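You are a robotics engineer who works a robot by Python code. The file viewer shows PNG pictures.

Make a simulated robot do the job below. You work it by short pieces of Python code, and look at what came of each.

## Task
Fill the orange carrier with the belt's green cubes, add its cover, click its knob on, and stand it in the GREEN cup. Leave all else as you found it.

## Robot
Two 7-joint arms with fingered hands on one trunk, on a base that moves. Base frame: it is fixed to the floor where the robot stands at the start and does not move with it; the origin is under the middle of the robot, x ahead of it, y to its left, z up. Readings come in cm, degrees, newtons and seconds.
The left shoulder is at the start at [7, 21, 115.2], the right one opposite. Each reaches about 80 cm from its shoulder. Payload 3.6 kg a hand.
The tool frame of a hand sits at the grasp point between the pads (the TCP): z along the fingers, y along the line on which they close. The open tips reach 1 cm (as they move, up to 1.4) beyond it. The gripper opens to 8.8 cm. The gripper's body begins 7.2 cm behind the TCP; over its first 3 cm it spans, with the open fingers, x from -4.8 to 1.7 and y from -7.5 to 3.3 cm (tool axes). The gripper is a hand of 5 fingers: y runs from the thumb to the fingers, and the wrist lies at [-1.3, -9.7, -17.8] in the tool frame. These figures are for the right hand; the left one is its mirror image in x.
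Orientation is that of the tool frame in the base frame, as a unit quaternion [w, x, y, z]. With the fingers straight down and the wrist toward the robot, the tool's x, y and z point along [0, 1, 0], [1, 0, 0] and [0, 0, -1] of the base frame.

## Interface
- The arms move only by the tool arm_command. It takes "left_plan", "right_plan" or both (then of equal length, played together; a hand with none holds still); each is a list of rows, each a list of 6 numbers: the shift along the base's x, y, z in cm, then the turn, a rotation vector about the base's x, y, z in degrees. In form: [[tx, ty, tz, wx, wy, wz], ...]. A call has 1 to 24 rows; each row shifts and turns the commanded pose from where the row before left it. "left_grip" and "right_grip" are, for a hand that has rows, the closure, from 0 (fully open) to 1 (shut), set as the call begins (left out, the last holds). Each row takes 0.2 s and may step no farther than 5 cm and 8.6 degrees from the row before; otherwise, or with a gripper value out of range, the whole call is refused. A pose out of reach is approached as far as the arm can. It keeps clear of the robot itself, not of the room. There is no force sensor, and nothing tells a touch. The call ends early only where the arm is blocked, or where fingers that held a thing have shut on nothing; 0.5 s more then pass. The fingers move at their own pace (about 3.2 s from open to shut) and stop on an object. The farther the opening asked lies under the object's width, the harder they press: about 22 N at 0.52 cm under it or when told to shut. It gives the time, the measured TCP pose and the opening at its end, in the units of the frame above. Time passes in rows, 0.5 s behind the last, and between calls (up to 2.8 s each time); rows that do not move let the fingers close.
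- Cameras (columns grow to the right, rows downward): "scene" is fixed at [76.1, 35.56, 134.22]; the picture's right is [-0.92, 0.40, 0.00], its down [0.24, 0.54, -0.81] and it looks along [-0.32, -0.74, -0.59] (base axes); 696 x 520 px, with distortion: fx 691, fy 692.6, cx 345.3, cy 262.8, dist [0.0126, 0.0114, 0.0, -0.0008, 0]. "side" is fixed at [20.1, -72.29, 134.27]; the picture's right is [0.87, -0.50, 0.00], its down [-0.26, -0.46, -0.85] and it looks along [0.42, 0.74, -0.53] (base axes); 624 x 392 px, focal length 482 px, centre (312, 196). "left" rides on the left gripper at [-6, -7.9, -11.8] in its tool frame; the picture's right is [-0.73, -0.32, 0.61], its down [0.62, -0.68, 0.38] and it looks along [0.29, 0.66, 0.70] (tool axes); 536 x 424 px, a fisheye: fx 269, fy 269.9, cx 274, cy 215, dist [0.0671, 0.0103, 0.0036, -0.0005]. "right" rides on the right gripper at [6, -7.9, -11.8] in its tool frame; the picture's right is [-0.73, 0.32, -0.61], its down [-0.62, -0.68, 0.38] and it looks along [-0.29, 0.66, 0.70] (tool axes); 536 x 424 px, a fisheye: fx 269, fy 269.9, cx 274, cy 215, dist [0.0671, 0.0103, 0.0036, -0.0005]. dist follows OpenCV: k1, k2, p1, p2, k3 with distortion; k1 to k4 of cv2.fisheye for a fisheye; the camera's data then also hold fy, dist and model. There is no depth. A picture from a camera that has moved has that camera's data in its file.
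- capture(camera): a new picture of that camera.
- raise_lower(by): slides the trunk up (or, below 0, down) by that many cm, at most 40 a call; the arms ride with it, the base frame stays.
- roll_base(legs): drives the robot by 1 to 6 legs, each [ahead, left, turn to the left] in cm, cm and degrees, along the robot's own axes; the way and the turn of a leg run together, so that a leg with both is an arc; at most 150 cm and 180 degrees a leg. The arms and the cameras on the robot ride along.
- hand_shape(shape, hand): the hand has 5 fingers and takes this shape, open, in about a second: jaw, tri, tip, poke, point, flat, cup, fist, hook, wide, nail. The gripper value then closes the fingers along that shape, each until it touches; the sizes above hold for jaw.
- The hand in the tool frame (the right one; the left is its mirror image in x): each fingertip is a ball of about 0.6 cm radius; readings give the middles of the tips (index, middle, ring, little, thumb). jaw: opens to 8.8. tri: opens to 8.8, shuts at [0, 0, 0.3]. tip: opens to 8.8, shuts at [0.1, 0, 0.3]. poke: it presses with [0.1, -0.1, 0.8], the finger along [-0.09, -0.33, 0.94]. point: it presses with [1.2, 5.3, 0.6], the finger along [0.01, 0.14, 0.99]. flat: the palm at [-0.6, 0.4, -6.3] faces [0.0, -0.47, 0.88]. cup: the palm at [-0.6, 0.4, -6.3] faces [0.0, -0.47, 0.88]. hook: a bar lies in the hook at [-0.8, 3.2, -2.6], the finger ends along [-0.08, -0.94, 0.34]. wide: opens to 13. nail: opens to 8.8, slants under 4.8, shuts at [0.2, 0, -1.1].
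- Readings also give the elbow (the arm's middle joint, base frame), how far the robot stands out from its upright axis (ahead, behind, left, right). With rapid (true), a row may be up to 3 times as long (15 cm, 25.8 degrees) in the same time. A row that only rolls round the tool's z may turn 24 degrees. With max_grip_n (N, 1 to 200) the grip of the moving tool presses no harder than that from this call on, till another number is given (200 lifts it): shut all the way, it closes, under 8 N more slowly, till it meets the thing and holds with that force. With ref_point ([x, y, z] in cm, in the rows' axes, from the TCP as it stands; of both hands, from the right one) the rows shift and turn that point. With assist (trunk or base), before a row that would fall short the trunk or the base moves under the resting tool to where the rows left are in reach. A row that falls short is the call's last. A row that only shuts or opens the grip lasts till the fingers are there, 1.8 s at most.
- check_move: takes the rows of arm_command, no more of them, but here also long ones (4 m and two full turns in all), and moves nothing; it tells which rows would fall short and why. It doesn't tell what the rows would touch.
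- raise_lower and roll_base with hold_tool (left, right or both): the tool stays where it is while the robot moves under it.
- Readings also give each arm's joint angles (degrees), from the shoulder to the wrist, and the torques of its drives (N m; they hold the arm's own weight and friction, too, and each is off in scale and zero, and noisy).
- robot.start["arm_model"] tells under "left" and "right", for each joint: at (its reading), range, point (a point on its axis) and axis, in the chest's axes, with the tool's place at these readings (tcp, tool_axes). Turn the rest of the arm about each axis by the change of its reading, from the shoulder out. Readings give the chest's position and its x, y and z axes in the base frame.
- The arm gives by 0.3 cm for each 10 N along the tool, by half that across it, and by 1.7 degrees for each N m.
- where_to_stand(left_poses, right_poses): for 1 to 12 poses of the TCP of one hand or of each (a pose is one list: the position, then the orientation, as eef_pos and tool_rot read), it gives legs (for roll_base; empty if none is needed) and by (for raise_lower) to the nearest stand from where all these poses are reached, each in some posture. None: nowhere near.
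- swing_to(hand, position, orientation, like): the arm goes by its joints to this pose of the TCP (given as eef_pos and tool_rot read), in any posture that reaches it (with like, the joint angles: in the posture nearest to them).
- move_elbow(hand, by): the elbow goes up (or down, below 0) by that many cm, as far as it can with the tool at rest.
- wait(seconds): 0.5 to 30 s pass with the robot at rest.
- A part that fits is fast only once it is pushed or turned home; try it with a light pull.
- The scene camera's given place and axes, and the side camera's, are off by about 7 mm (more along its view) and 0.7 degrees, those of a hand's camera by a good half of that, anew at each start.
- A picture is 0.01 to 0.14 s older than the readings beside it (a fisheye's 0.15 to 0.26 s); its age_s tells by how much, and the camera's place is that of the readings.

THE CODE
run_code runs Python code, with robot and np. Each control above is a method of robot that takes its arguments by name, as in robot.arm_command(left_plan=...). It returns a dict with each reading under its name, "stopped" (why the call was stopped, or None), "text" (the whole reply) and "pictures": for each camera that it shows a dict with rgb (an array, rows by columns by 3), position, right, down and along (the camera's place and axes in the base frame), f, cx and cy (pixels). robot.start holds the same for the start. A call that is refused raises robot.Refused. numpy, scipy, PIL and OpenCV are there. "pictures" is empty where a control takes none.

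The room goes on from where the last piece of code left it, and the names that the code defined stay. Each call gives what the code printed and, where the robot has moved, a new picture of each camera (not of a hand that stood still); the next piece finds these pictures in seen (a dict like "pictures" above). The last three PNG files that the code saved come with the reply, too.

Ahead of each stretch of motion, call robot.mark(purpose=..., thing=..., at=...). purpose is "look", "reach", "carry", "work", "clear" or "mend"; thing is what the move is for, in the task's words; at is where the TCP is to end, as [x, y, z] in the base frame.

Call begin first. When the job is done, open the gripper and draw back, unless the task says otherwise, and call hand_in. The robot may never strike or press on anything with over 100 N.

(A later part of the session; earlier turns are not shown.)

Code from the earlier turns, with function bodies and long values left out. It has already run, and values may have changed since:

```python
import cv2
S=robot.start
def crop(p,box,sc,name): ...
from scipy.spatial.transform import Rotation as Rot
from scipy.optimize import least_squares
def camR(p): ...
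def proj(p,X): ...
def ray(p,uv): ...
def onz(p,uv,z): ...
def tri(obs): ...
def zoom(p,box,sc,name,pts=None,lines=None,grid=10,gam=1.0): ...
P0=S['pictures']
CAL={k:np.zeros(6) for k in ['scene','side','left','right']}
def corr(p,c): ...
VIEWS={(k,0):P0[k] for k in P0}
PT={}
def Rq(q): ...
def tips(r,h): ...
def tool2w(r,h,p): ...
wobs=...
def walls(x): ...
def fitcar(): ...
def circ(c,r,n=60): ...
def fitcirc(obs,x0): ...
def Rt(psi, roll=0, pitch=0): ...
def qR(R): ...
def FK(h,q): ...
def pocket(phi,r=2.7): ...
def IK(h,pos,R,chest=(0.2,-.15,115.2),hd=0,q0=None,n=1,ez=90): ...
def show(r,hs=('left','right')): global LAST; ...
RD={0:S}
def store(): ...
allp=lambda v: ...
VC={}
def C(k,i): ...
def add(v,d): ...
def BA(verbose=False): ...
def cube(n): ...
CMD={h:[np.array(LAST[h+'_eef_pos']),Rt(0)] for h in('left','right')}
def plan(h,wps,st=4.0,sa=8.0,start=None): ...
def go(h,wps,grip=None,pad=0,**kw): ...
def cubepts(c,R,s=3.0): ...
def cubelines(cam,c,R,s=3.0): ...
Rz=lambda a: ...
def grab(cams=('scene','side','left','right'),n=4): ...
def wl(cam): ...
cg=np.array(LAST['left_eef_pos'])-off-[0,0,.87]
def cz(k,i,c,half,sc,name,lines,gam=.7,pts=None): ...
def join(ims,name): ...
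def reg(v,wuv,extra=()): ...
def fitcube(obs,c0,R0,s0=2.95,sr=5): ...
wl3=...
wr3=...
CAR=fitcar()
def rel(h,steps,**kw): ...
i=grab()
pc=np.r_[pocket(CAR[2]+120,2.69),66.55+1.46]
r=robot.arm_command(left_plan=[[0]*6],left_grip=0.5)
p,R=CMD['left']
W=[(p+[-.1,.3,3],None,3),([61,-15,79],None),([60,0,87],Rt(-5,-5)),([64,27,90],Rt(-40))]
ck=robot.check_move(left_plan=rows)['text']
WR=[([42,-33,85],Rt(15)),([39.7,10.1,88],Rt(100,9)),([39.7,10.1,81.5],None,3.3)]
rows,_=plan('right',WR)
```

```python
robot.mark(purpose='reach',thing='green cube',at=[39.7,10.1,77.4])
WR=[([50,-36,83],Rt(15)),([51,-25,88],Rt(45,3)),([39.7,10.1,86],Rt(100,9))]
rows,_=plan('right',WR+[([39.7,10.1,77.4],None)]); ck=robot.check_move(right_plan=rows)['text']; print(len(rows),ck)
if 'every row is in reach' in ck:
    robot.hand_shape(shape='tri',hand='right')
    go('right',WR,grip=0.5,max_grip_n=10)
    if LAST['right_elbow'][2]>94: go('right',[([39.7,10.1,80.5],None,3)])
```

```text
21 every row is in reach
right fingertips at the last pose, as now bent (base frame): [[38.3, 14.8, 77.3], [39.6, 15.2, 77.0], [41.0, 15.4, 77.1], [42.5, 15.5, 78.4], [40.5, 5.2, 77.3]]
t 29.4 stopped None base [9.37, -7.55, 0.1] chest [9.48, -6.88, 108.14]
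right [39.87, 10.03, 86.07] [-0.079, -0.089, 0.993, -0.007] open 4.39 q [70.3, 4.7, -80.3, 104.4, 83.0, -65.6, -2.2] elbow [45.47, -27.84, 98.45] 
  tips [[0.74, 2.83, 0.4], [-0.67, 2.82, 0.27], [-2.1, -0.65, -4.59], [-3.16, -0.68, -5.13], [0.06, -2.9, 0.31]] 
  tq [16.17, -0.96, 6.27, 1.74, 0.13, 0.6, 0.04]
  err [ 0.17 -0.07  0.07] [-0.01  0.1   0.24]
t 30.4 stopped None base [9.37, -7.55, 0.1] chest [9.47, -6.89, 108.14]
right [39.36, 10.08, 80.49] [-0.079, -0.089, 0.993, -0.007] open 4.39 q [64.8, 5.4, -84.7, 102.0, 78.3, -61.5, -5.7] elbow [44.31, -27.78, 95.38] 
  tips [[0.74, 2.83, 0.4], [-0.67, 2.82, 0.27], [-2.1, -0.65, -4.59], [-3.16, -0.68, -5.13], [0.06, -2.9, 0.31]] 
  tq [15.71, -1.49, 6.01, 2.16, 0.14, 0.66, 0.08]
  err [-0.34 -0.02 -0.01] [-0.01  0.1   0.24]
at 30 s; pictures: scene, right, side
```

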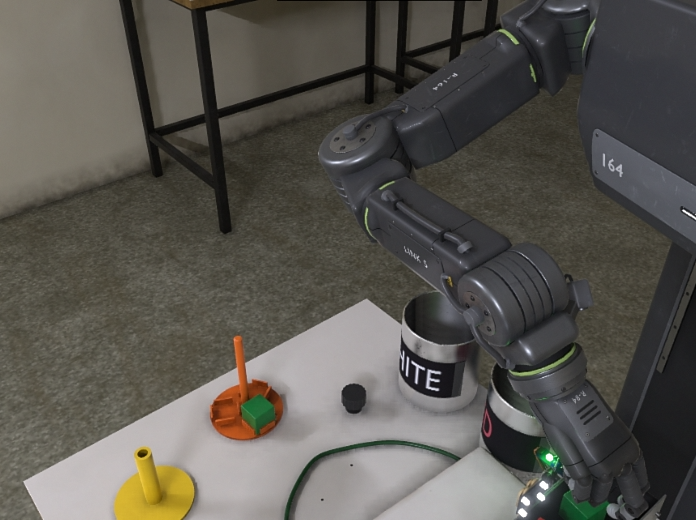

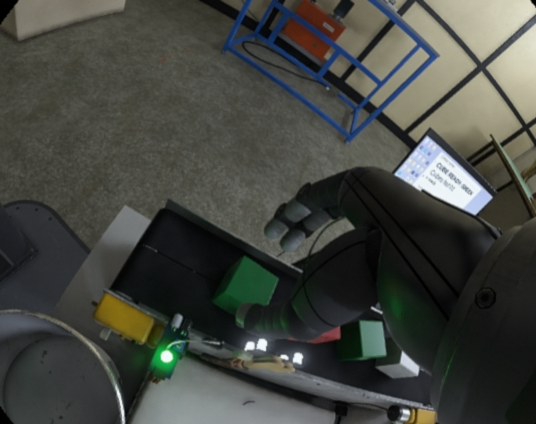

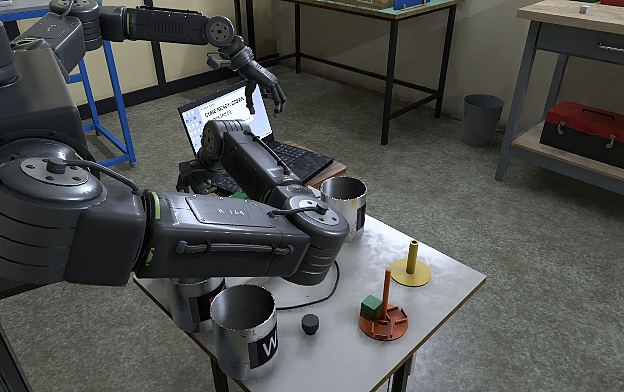

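```python
i=grab()
L=[]
for n in('g1','g2'):
    c,a,_=cube(n); L+=cubelines(C('right',i),c-[0,0,1.46],Rz(a),2.92)
th=tips(LAST,'right')[4]; print(th)
for dz in (0,1.5,3.1): L.append(proj(C('right',i),circ(th-[0,0,dz],.75)))
zoom(VIEWS[('right',i)],(145,240,400,390),6,'a.png',lines=L,gam=.6)
zoom(VIEWS[('right',i)],(390,125,500,220),8,'b.png',grid=0)
```

```text
view 5 left cam in tool [ -6.13  -8.27 -11.71]
view 5 right cam in tool [  5.95  -8.06 -11.66]
[39.77  7.21 80.19]
at 30 s; pictures: a.png, b.png
```

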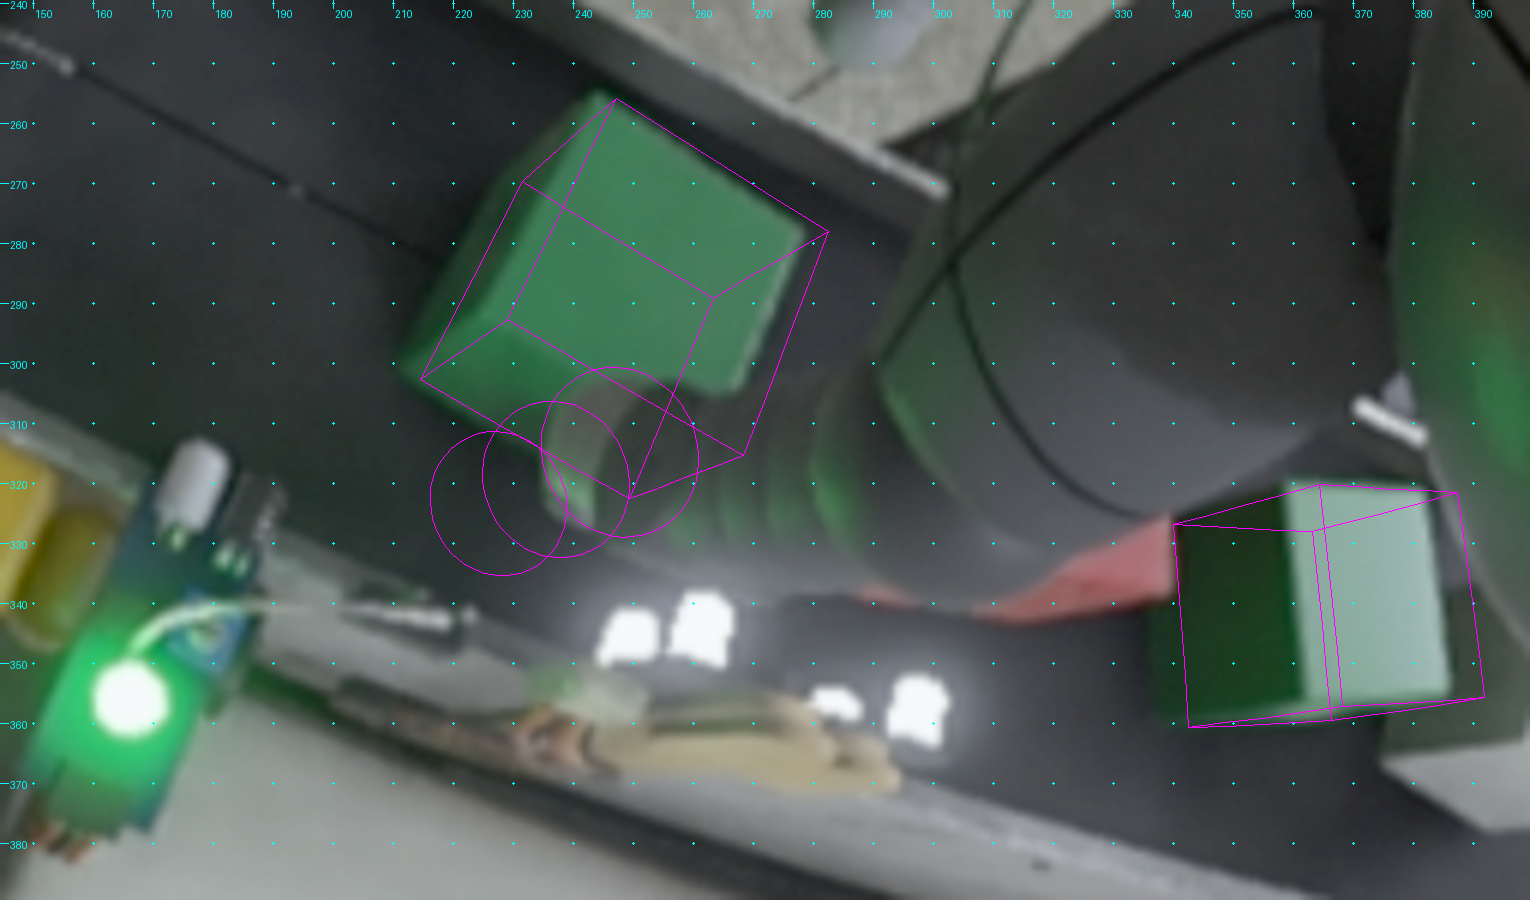

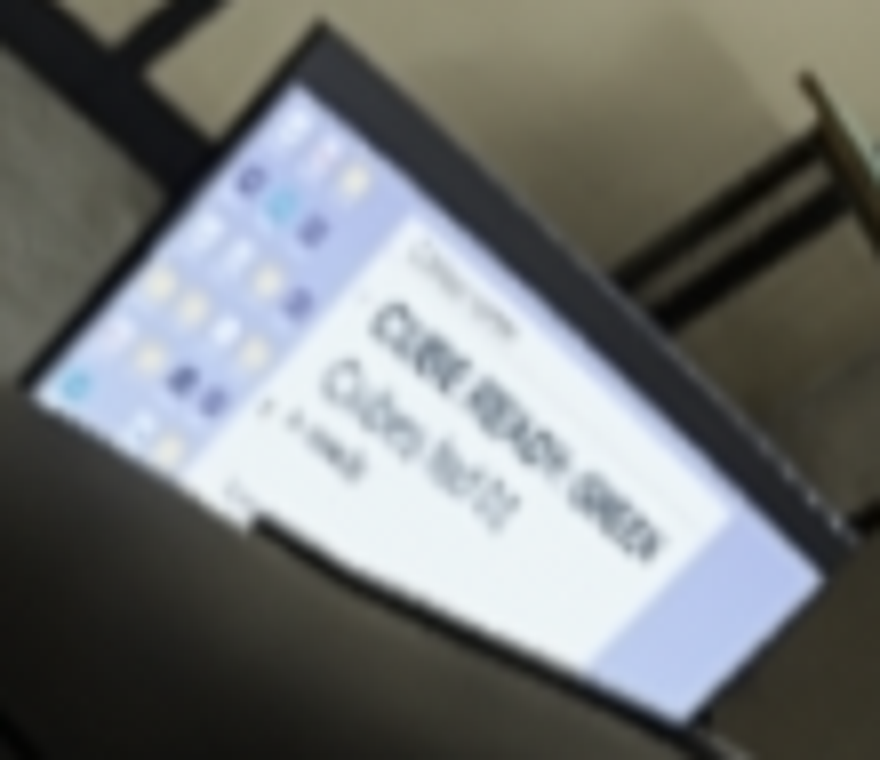

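```python
TC={}
for h in('left','right'):
    c=C(h,0); R=Rq(S[h+'_tool_rot']).inv()
    TC[h]=(R.apply(c['position']-S[h+'_eef_pos']),R.apply(camR(c)))
def truetcp(v):
    c=C(*v); t,A=TC[v[0]]; R=Rot.from_matrix(camR(c).T@A); return c['position']-R.apply(t),R
def usecmd(v):
    # set the view's pose from the commanded tool pose
    h=v[0]; p,R=CMD[h]; q=VIEWS[v]; R0=Rq(S[h+'_tool_rot']).inv(); R=Rq(RD[v[1]][h+'_tool_rot'])
    q['position']=(2*p+np.array(RD[v[1]][h+'_eef_pos']))/3+R.apply(R0.apply(P0[h]['position']-S[h+'_eef_pos']))
usecmd(('right',i))
reg(('right',i),[],[('g1b',(244,254.5)),('g1c',(279,278)),('g1a',(225,291.5)),('g2c',(358.5,319)),('g2d',(382.5,320.5)),('g2a',(386,355.5)),('g2b',(362,357))])
tp,TR=truetcp(('right',i)); print(tp,CMD['right'][0],TC)
d=tp-CMD['right'][0]
if np.linalg.norm(d)<.4:
    CMD['right'][0]=CMD['right'][0]+.7*d
    R=Rt(100.2,9)
    go('right',[(np.array([39.74,10.14,77.45])+.15*R.apply([0,1,0]),R,1.6)])
    r=robot.arm_command(right_plan=[[0]*6],right_grip=1.0,max_grip_n=10); show(r,('right',))
```

```text
reg ('right', 5) [-0.06 -0.25 -0.41  0.01  0.07 -0.26] rms px 0.6481928180899026
[39.38  9.91 80.85] [39.7 10.1 80.5] {'left': (array([ -6.13,  -8.23, -11.61]), array([[-0.73, -0.32,  0.6 ],
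       [ 0.62, -0.68,  0.39],
       [ 0.29,  0.66,  0.7 ]])), 'right': (array([  6.08,  -7.78, -11.92]), array([[-0.72,  0.32, -0.61],
       [-0.62, -0.68,  0.38],
       [-0.29,  0.66,  0.69]]))}
at 30 s; pictures: none, as the robot has not moved
```

```python
def fkw(h,q,ch=(9.4,-7.0,108.2)): return FK(h,q)[0]+ch
print(fkw('right',[70.3, 4.7, -80.3, 104.4, 83.0, -65.6, -2.2]),fkw('right',[64.8, 5.4, -84.7, 102.0, 78.3, -61.5, -5.7]),fkw('right',RD[1]['right_joint angles']),RD[1]['right_eef_pos'])
for j in(1,2,3,4,5): print(j,fkw('left',RD[j]['left_joint angles'])-RD[j]['left_eef_pos'],RD[j]['right_eef_pos'],RD[j]['left_eef_pos'])
r=robot.capture(camera='right'); print(r.get('right_eef_pos'),r['pictures']['right']['position'],VIEWS[('right',5)]['position'])
tp5=tips(LAST,'right')
zoom(VIEWS[('scene',5)],(540,440,680,520),10,'a.png',pts=proj(C('scene',5),tp5),gam=.6)
zoom(VIEWS[('right',5)],(200,180,330,345),7,'b.png',pts=proj(C('right',5),tp+TR.apply(np.array(LAST['right_fingertips']))),gam=.6,lines=cubelines(C('right',5),cube('g1')[0]-[0,0,1.46],Rz(10.2),2.92))
zoom(VIEWS[('left',5)],(290,0,536,230),5,'c.png',pts=allp(('left',5)),gam=.7,lines=[proj(C('left',5),circ([72.41,4.84,78.0],5.1))])
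```

```text
[39.47 10.05 86.25] [39.31 10.05 80.64] [ 41.3  -36.02  73.88] [41.36, -36.08, 73.77]
1 [-0.19  0.2   0.18] [41.36, -36.08, 73.77] [65.97, -8.53, 106.39]
2 [-0.2   0.11  0.32] [41.45, -35.97, 73.68] [61.31, 16.09, 80.99]
3 [0.06 0.11 0.19] [41.44, -36.18, 73.67] [62.26, -20.87, 70.62]
4 [-0.06  0.27  0.18] [41.43, -36.18, 73.65] [62.51, -21.12, 68.99]
5 [-0.43  0.11  0.22] [39.36, 10.08, 80.49] [64.17, 26.9, 90.05]
None [36.83  1.43 92.94] [37.22  1.49 92.94]
at 30 s; pictures: a.png, b.png, c.png
```

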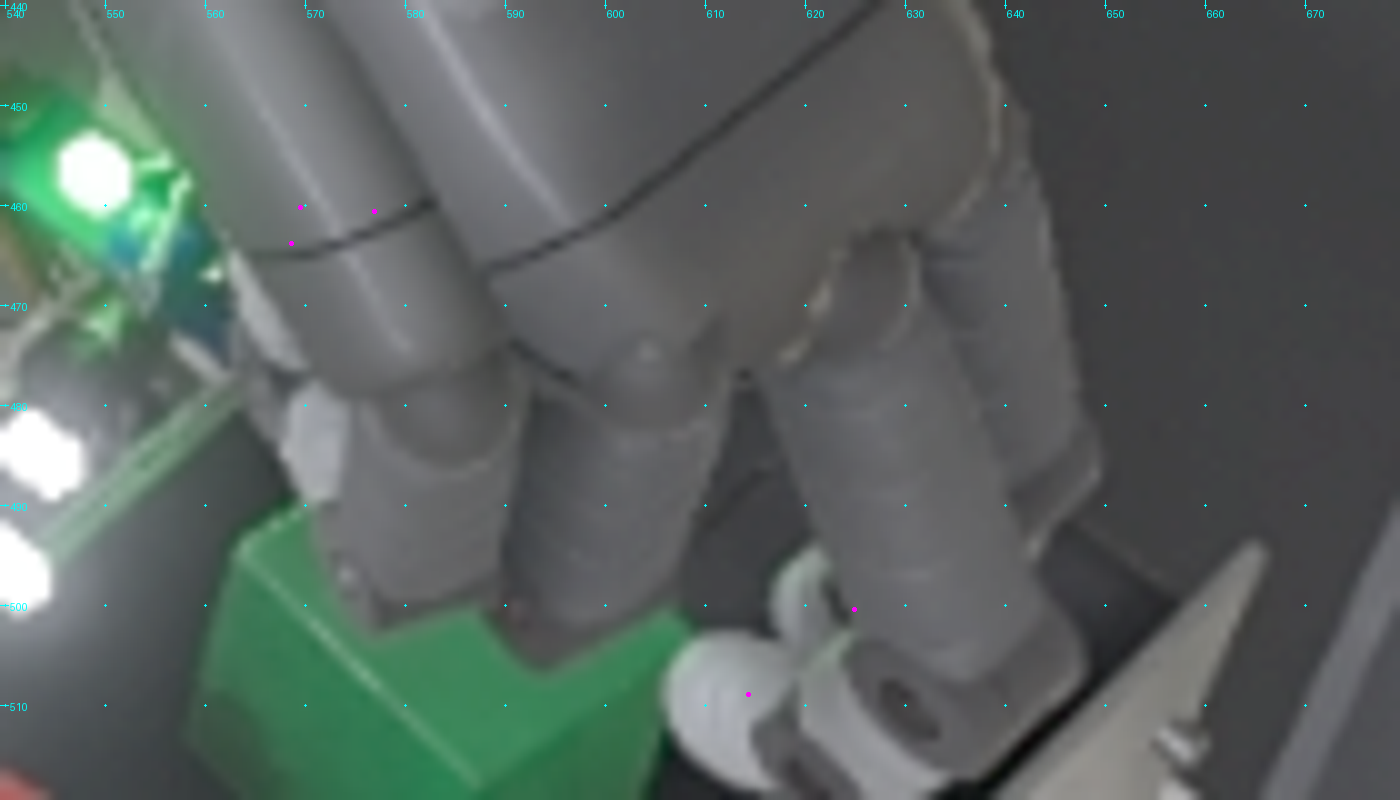

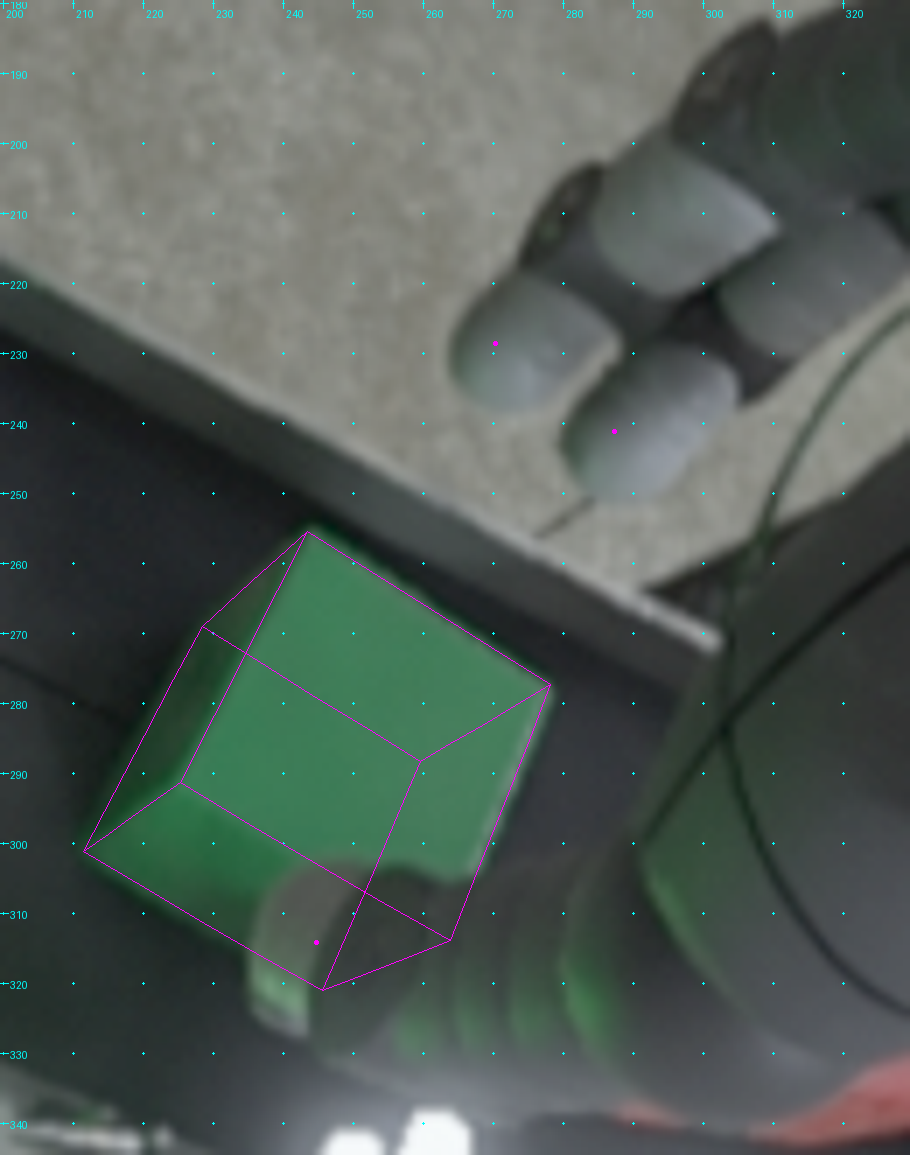

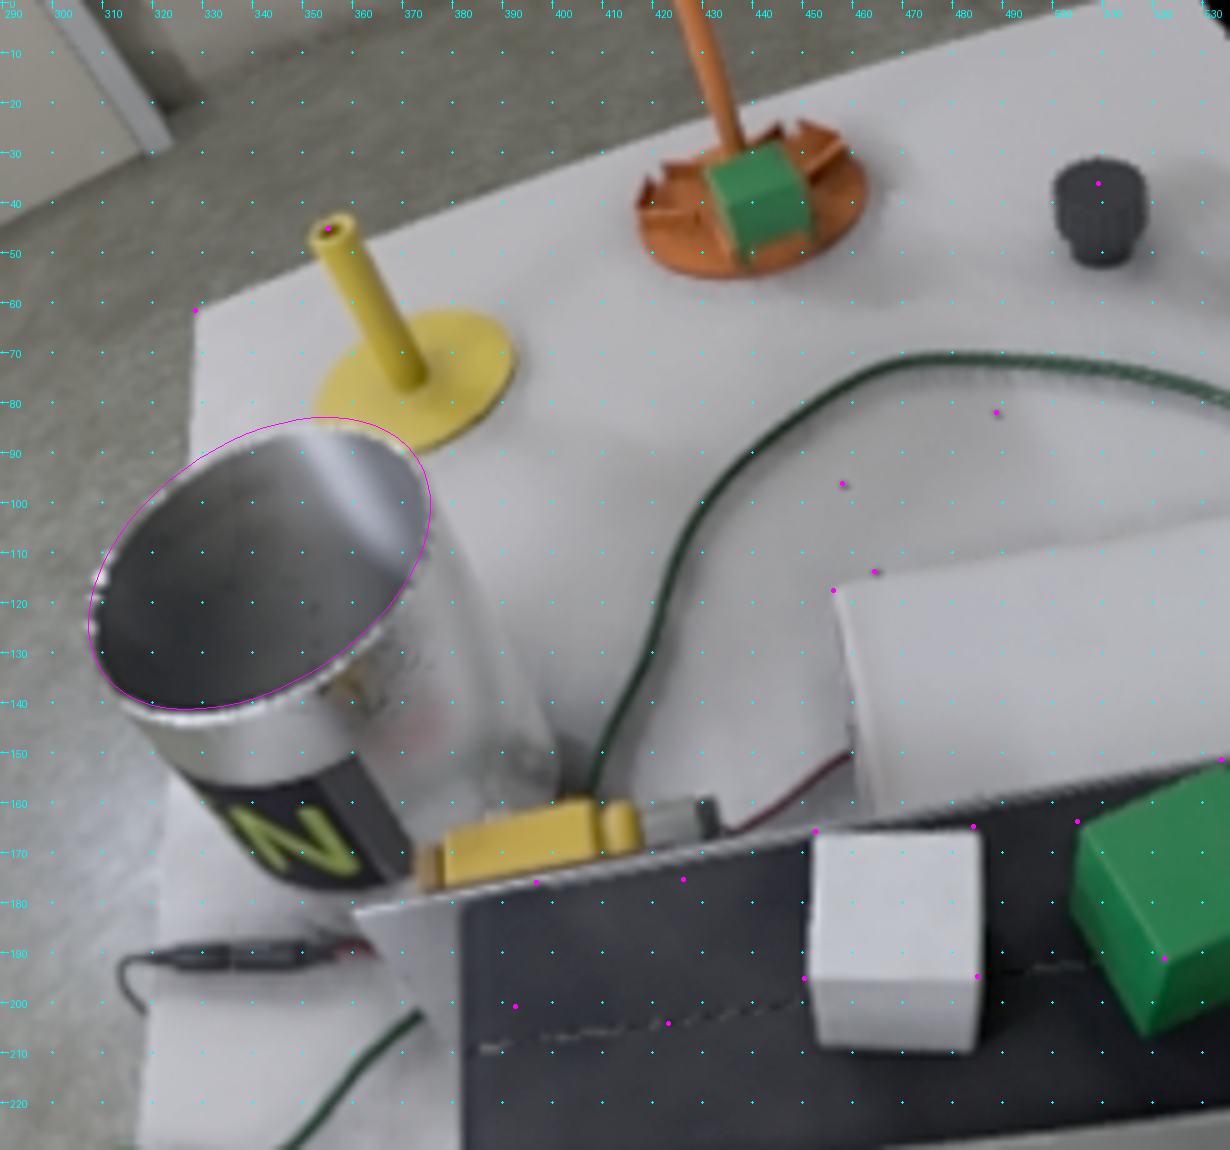

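```python
CMD['right'][0]=np.array([39.45,10.03,80.65])
R=Rt(100.2,9)
go('right',[(np.array([39.72,10.14,79.3])+.12*R.apply([0,1,0]),R,2),(np.array([39.72,10.14,77.45])+.12*R.apply([0,1,0]),R,1)])
r=robot.arm_command(right_plan=[[0]*6],right_grip=1.0,max_grip_n=10); show(r,('right',))
i=grab(('right',),2)
zoom(VIEWS[('right',i)],(170,190,340,370),6,'a.png',gam=.6)
pA=pocket(CAR[2],2.69); RA=Rt(CAR[2]+90,9); off=0.2*RA.apply([0,1,0])
p=CMD['right'][0]
W=[(p+[0,0,3],None,1.5),(p+[1,-.5,6],None),([66,-16,84],Rt(82,9)),([69,-23,80],RA),([68,-24.3,74],RA,3.2),(np.r_[pA,70.5]+off,None,2.2)]
rows,_=plan('right',W); ck=robot.check_move(right_plan=rows)['text']; print(len(rows),ck)
```

```text
t 31.4 stopped None base [9.37, -7.55, 0.1] chest [9.48, -6.9, 108.14]
right [39.81, 10.25, 77.25] [-0.079, -0.089, 0.993, -0.006] open 4.39 q [61.8, 5.2, -86.6, 98.7, 76.7, -59.1, -9.1] elbow [43.34, -28.18, 93.76] 
  tips [[0.74, 2.83, 0.4], [-0.67, 2.82, 0.27], [-2.1, -0.65, -4.59], [-3.16, -0.68, -5.13], [0.06, -2.9, 0.31]] 
  tq [15.53, -1.85, 5.62, 2.39, 0.15, 0.6, 0.05]
  err [ 0.11 -0.01 -0.2 ] [0.11 0.11 0.03]
t 33.2 stopped None base [9.37, -7.55, 0.1] chest [9.48, -6.89, 108.14]
right [39.77, 10.28, 77.27] [-0.079, -0.089, 0.993, -0.007] open 2.52 q [61.9, 5.2, -86.6, 98.8, 76.6, -59.1, -8.9] elbow [43.48, -27.65, 93.57] 
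  tips [[0.78, 1.82, 0.42], [-0.7, 1.71, 0.31], [-2.14, -0.62, -5.16], [-3.01, -0.62, -5.73], [0.02, -2.12, 0.21]] 
  tq [16.28, -2.02, 6.1, 2.21, 0.21, 0.55, 0.05]
view 6 right cam in tool [  6.04  -8.08 -11.71]
20 every row is in reach
right fingertips at the last pose, as now bent (base frame): [[65.5, -21.9, 70.1], [67.1, -22.2, 69.9], [68.8, -24.9, 75.2], [69.7, -25.1, 75.5], [65.6, -25.8, 70.2]]
at 33 s; pictures: scene, right, side, a.png
```

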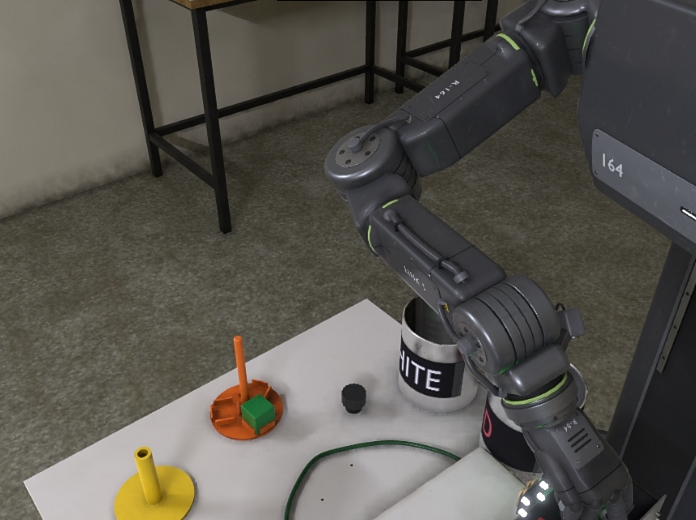

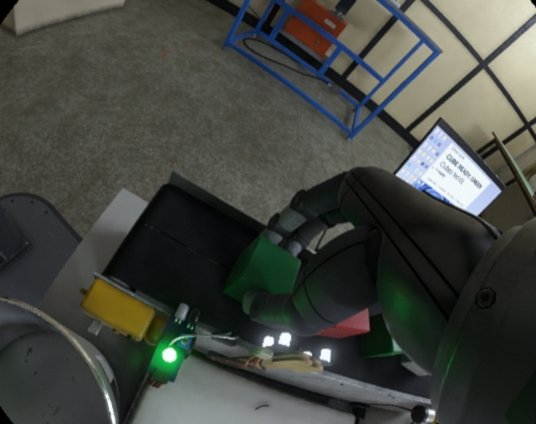

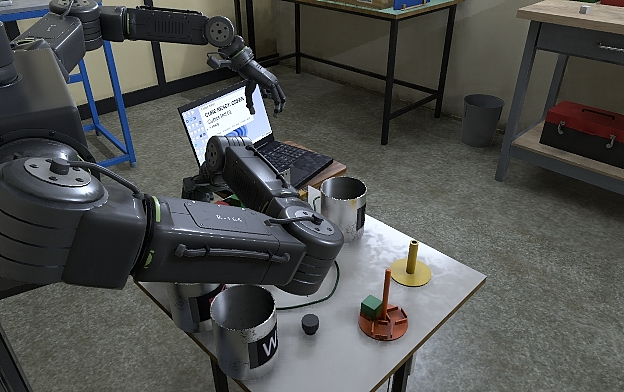

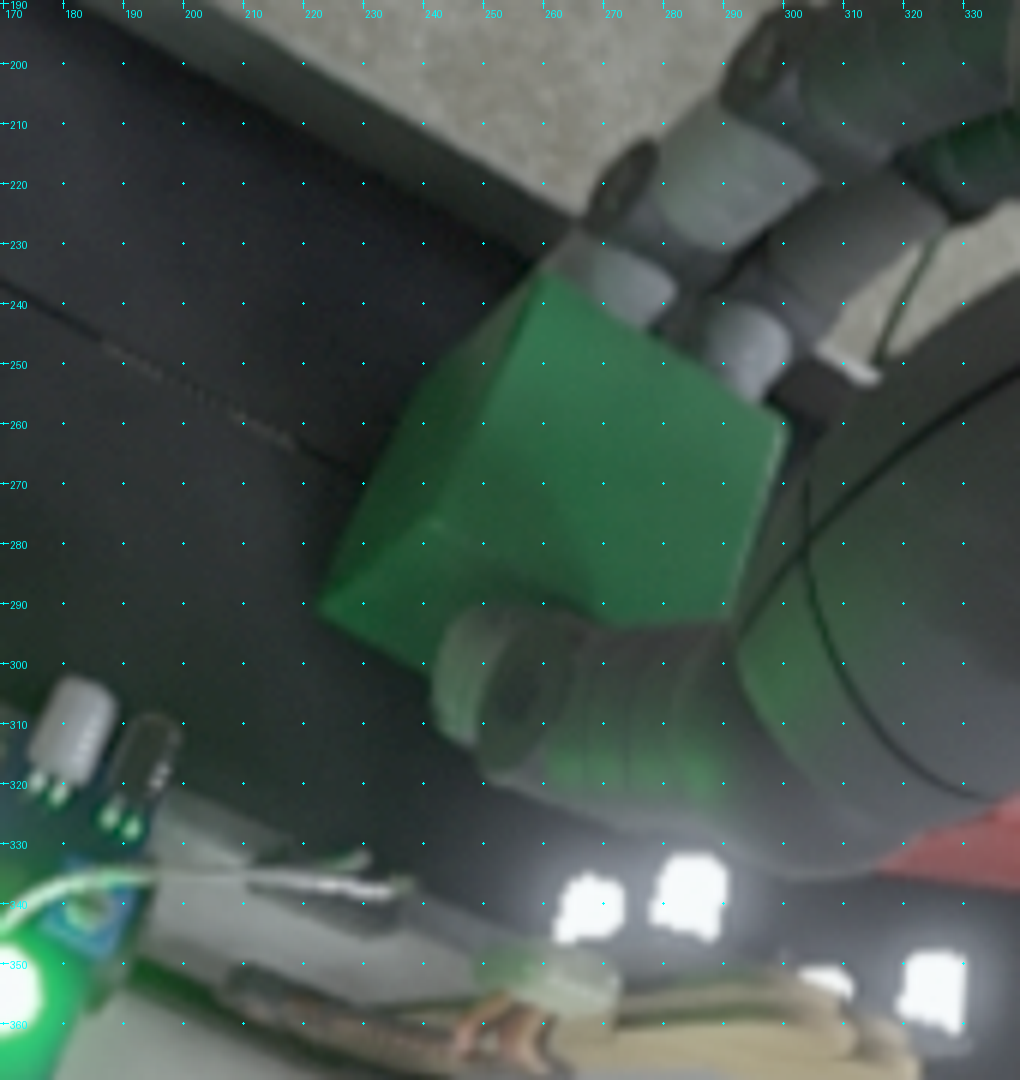

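```python
robot.mark(purpose='carry',thing='green cube',at=[*map(float,pA),68.9])
go('right',W)
i=grab(('scene','side','right')); usecmd(('right',i))
cg=CMD['right'][0]-off-[0,0,.85]
zoom(VIEWS[('right',i)],(125,190,310,345),8,'a.png',pts=np.vstack([proj(C('right',i),walls(CAR)),proj(C('right',i),cubepts(cg,Rz(CAR[2]),2.92))]),gam=.7)
join([cz(k,i,cg,h,s,'b.png',None,pts=np.vstack([proj(C(k,i),walls(CAR)),proj(C(k,i),cubepts(cg,Rz(CAR[2]),2.92))])) for k,h,s in[('scene',30,13),('side',30,13)]],'b.png')
```

```text
t 37.8 stopped None base [9.37, -7.55, 0.1] chest [9.55, -6.9, 108.29]
right [65.97, -23.99, 70.45] [-0.076, 0.095, 0.993, 0.008] open 2.37 q [61.9, 32.3, -75.3, 54.7, 110.1, -65.6, -67.7] elbow [40.77, -42.07, 96.1] 
  tips [[0.78, 1.82, 0.42], [-0.7, 1.71, 0.31], [-2.1, -0.5, -5.5], [-3.11, -0.45, -5.76], [0.02, -2.12, 0.21]] 
  tq [20.11, 1.92, 5.22, 1.51, 0.64, 0.08, 0.01]
  err [ 0.12 -0.21 -0.05] [ 0.04 -0.25  0.12]
view 7 right cam in tool [  5.99  -7.94 -11.57]
at 38 s; pictures: scene, right, side, a.png, b.png
```

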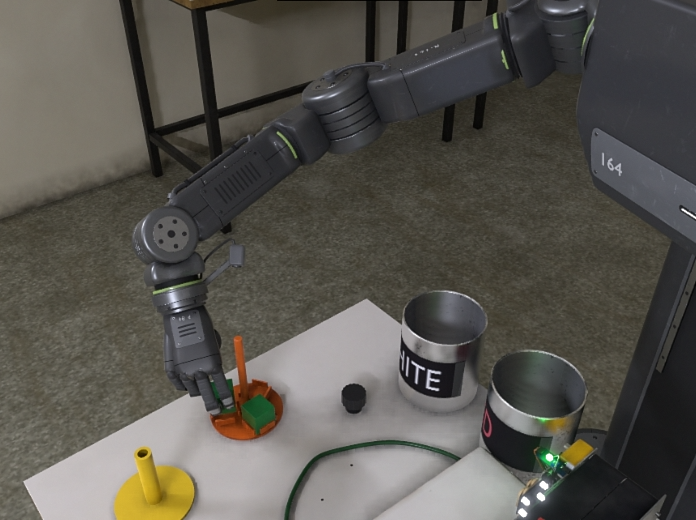

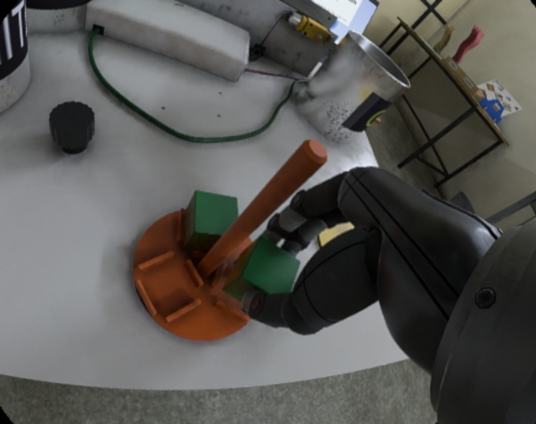

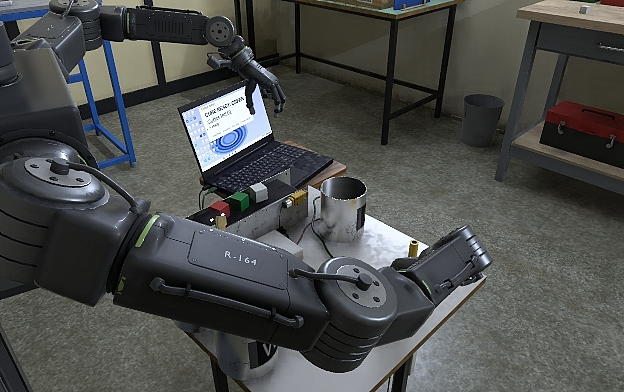

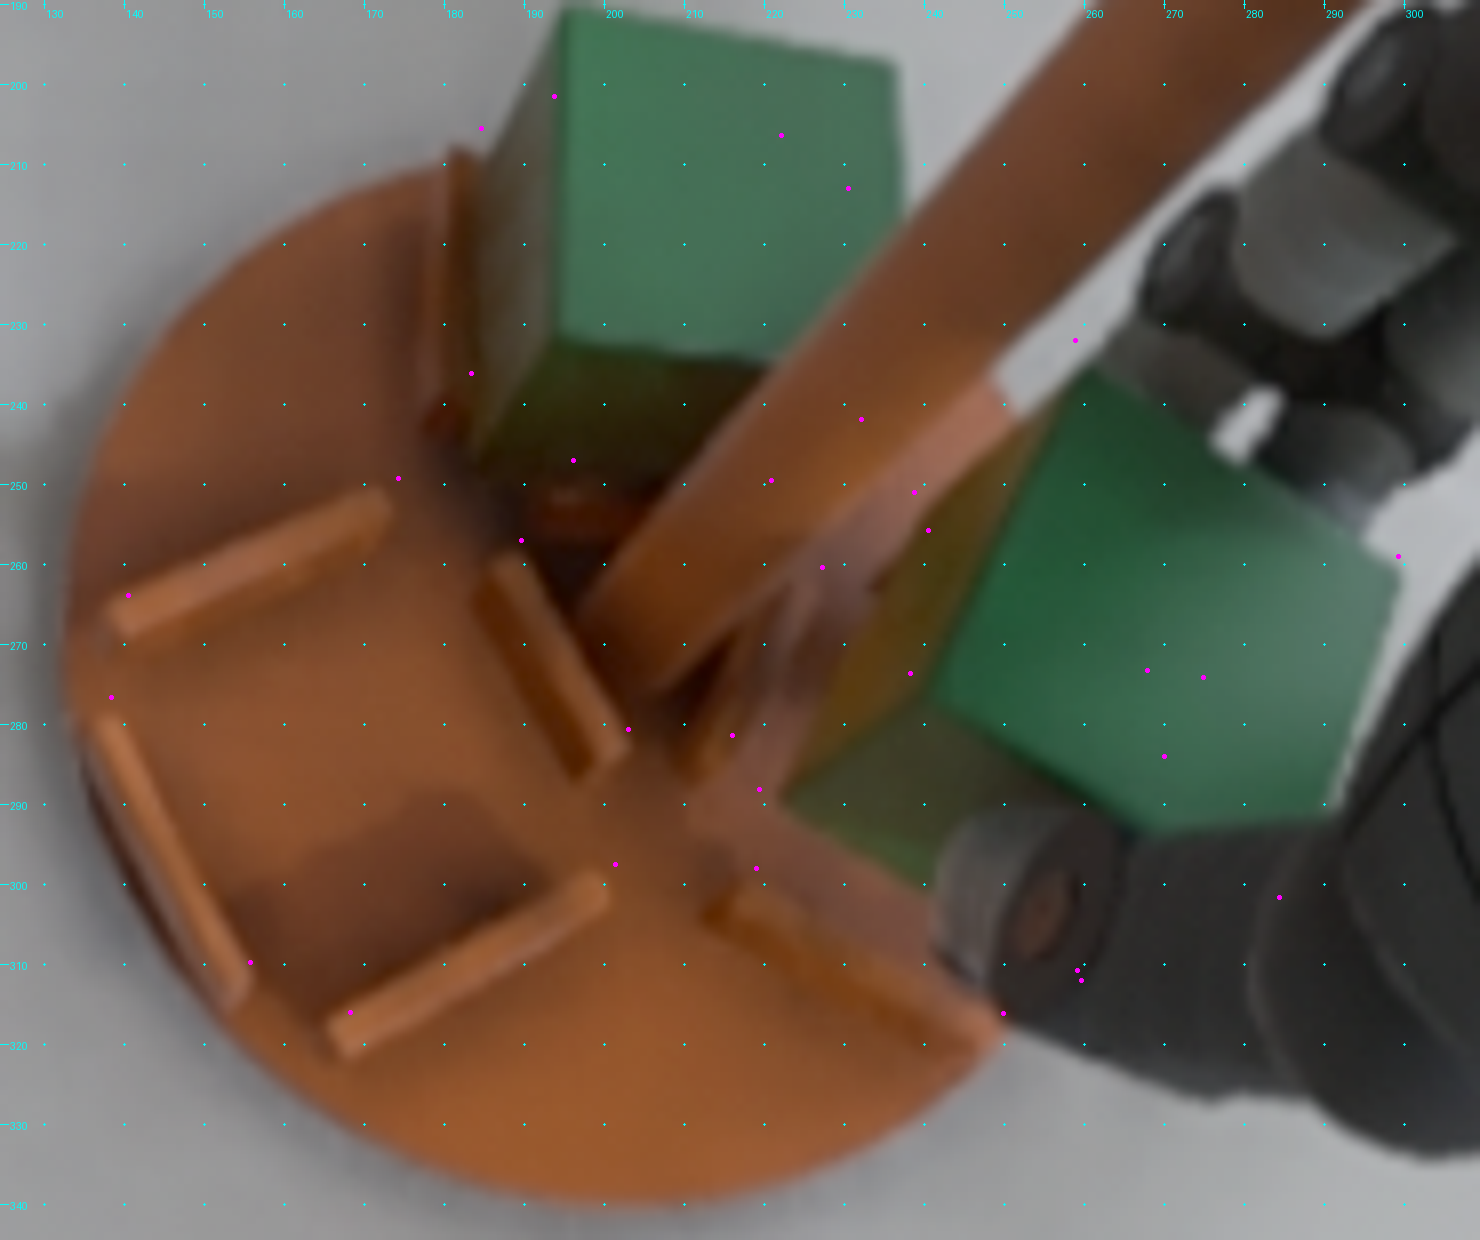

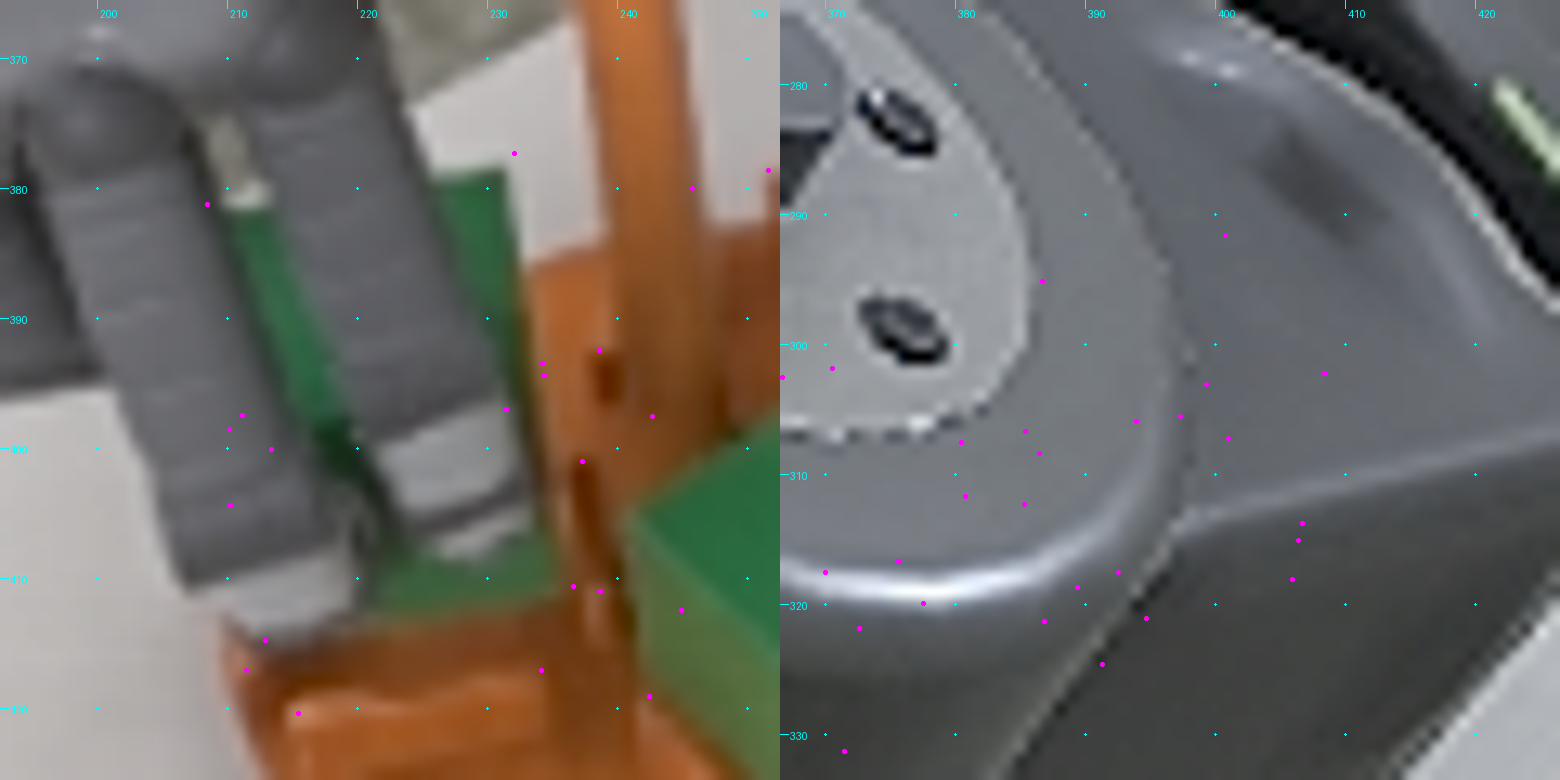

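```python
def dots(v,names=('T_d1','T_d2','T_d3'),w=6):
    g=cv2.GaussianBlur(VIEWS[v]['rgb'].astype(np.float32).mean(2),(0,0),.7); out=[]
    for n in names:
        u,vv=proj(C(*v),PT[n])[0].round().astype(int)
        if not(w+3<u<g.shape[1]-w-3 and w+3<vv<g.shape[0]-w-3): continue
        a=g[vv-w:vv+w+1,u-w:u+w+1]; y,x=np.unravel_index(a.argmin(),a.shape); y+=vv-w; x+=u-w
        m=np.median(a)
        if m<90 or (a<m-15).sum()>25 or a.min()>m-15: continue
        b=np.clip(m-g[y-2:y+3,x-2:x+3]-3,0,None); yy,xx=np.mgrid[-2:3,-2:3]
        out.append((n,(x+(b*xx).sum()/b.sum(),y+(b*yy).sum()/b.sum())))
    return out
wr7=[(181,207.8),(179.5,239),(171.5,251.7),(138.7,266.7),(137,279),(154.3,313),(187.3,259),(201,283.5),(199.3,300),(166.3,319.3),(217,300.7),(248.5,319)]
dd=dots(('right',7)); print(dd)
reg(('right',7),wr7,dd); print(truetcp(('right',7))[0],CMD['right'][0])
x=fitcube({('right',7):[(260,235.3),(300,261),(241,277),(221.7,290.3)],('scene',7):[(231.3,378.3),(235.3,411.5)]},cg,Rz(CAR[2]),2.92,2)
print('pocket',pA)
```

```text
[('T_d1', (np.float64(218.4628481678225), np.float64(115.3159084706102))), ('T_d2', (np.float64(219.8278846509647), np.float64(92.73487933568899))), ('T_d3', (np.float64(162.88268971725293), np.float64(107.81626176716148)))]
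reg ('right', 7) [ 0.09 -0.14  0.06 -0.02  0.14  0.16] rms px 0.5268849669645507
[ 66.   -23.73  70.52] [ 65.85 -23.78  70.5 ]
cube [ 66.03 -23.86  69.65   0.33   0.18   0.7    2.89] rms 0.3036340495686162 {('right', 7): [np.int64(3), np.int64(0), np.int64(2), np.int64(6)], ('scene', 7): [np.int64(2), np.int64(7)]}
pocket [ 65.81 -23.97]
at 38 s; pictures: none, as the robot has not moved
```

```python
rel('right',[([-.21,-.11,-.25],[0,0,-.7]),([0,0,-1.4],None,.5)])
i=grab(('scene','right'),2); usecmd(('right',i))
pc=np.r_[pA,66.55+1.46]
join([zoom(VIEWS[('right',i)],(125,180,310,345),5,'a.png',gam=.7),cz('scene',i,pc,34,11,'a.png',None,pts=np.vstack([proj(C('scene',i),walls(CAR)),proj(C('scene',i),cubepts(pc,Rz(CAR[2]),2.92))]))],'a.png')
```

```text
t 39.1 stopped None base [9.37, -7.55, 0.1] chest [9.54, -6.89, 108.28]
right [65.76, -24.01, 68.66] [-0.076, 0.1, 0.992, 0.01] open 2.53 q [60.3, 31.1, -74.9, 52.3, 109.9, -64.7, -69.4] elbow [40.62, -41.52, 95.28] 
  tips [[0.67, 1.65, 0.31], [-0.7, 1.73, 0.31], [-2.07, -0.36, -5.51], [-3.11, -0.45, -5.76], [0.16, -2.11, 0.27]] 
  tq [20.57, 2.17, 4.7, 1.69, 0.55, 0.11, 0.07]
  err [ 0.12 -0.12 -0.19] [ 0.22 -0.26  0.22]
view 8 right cam in tool [  6.01  -7.9  -11.77]
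at 39 s; pictures: scene, right, side, a.png
```

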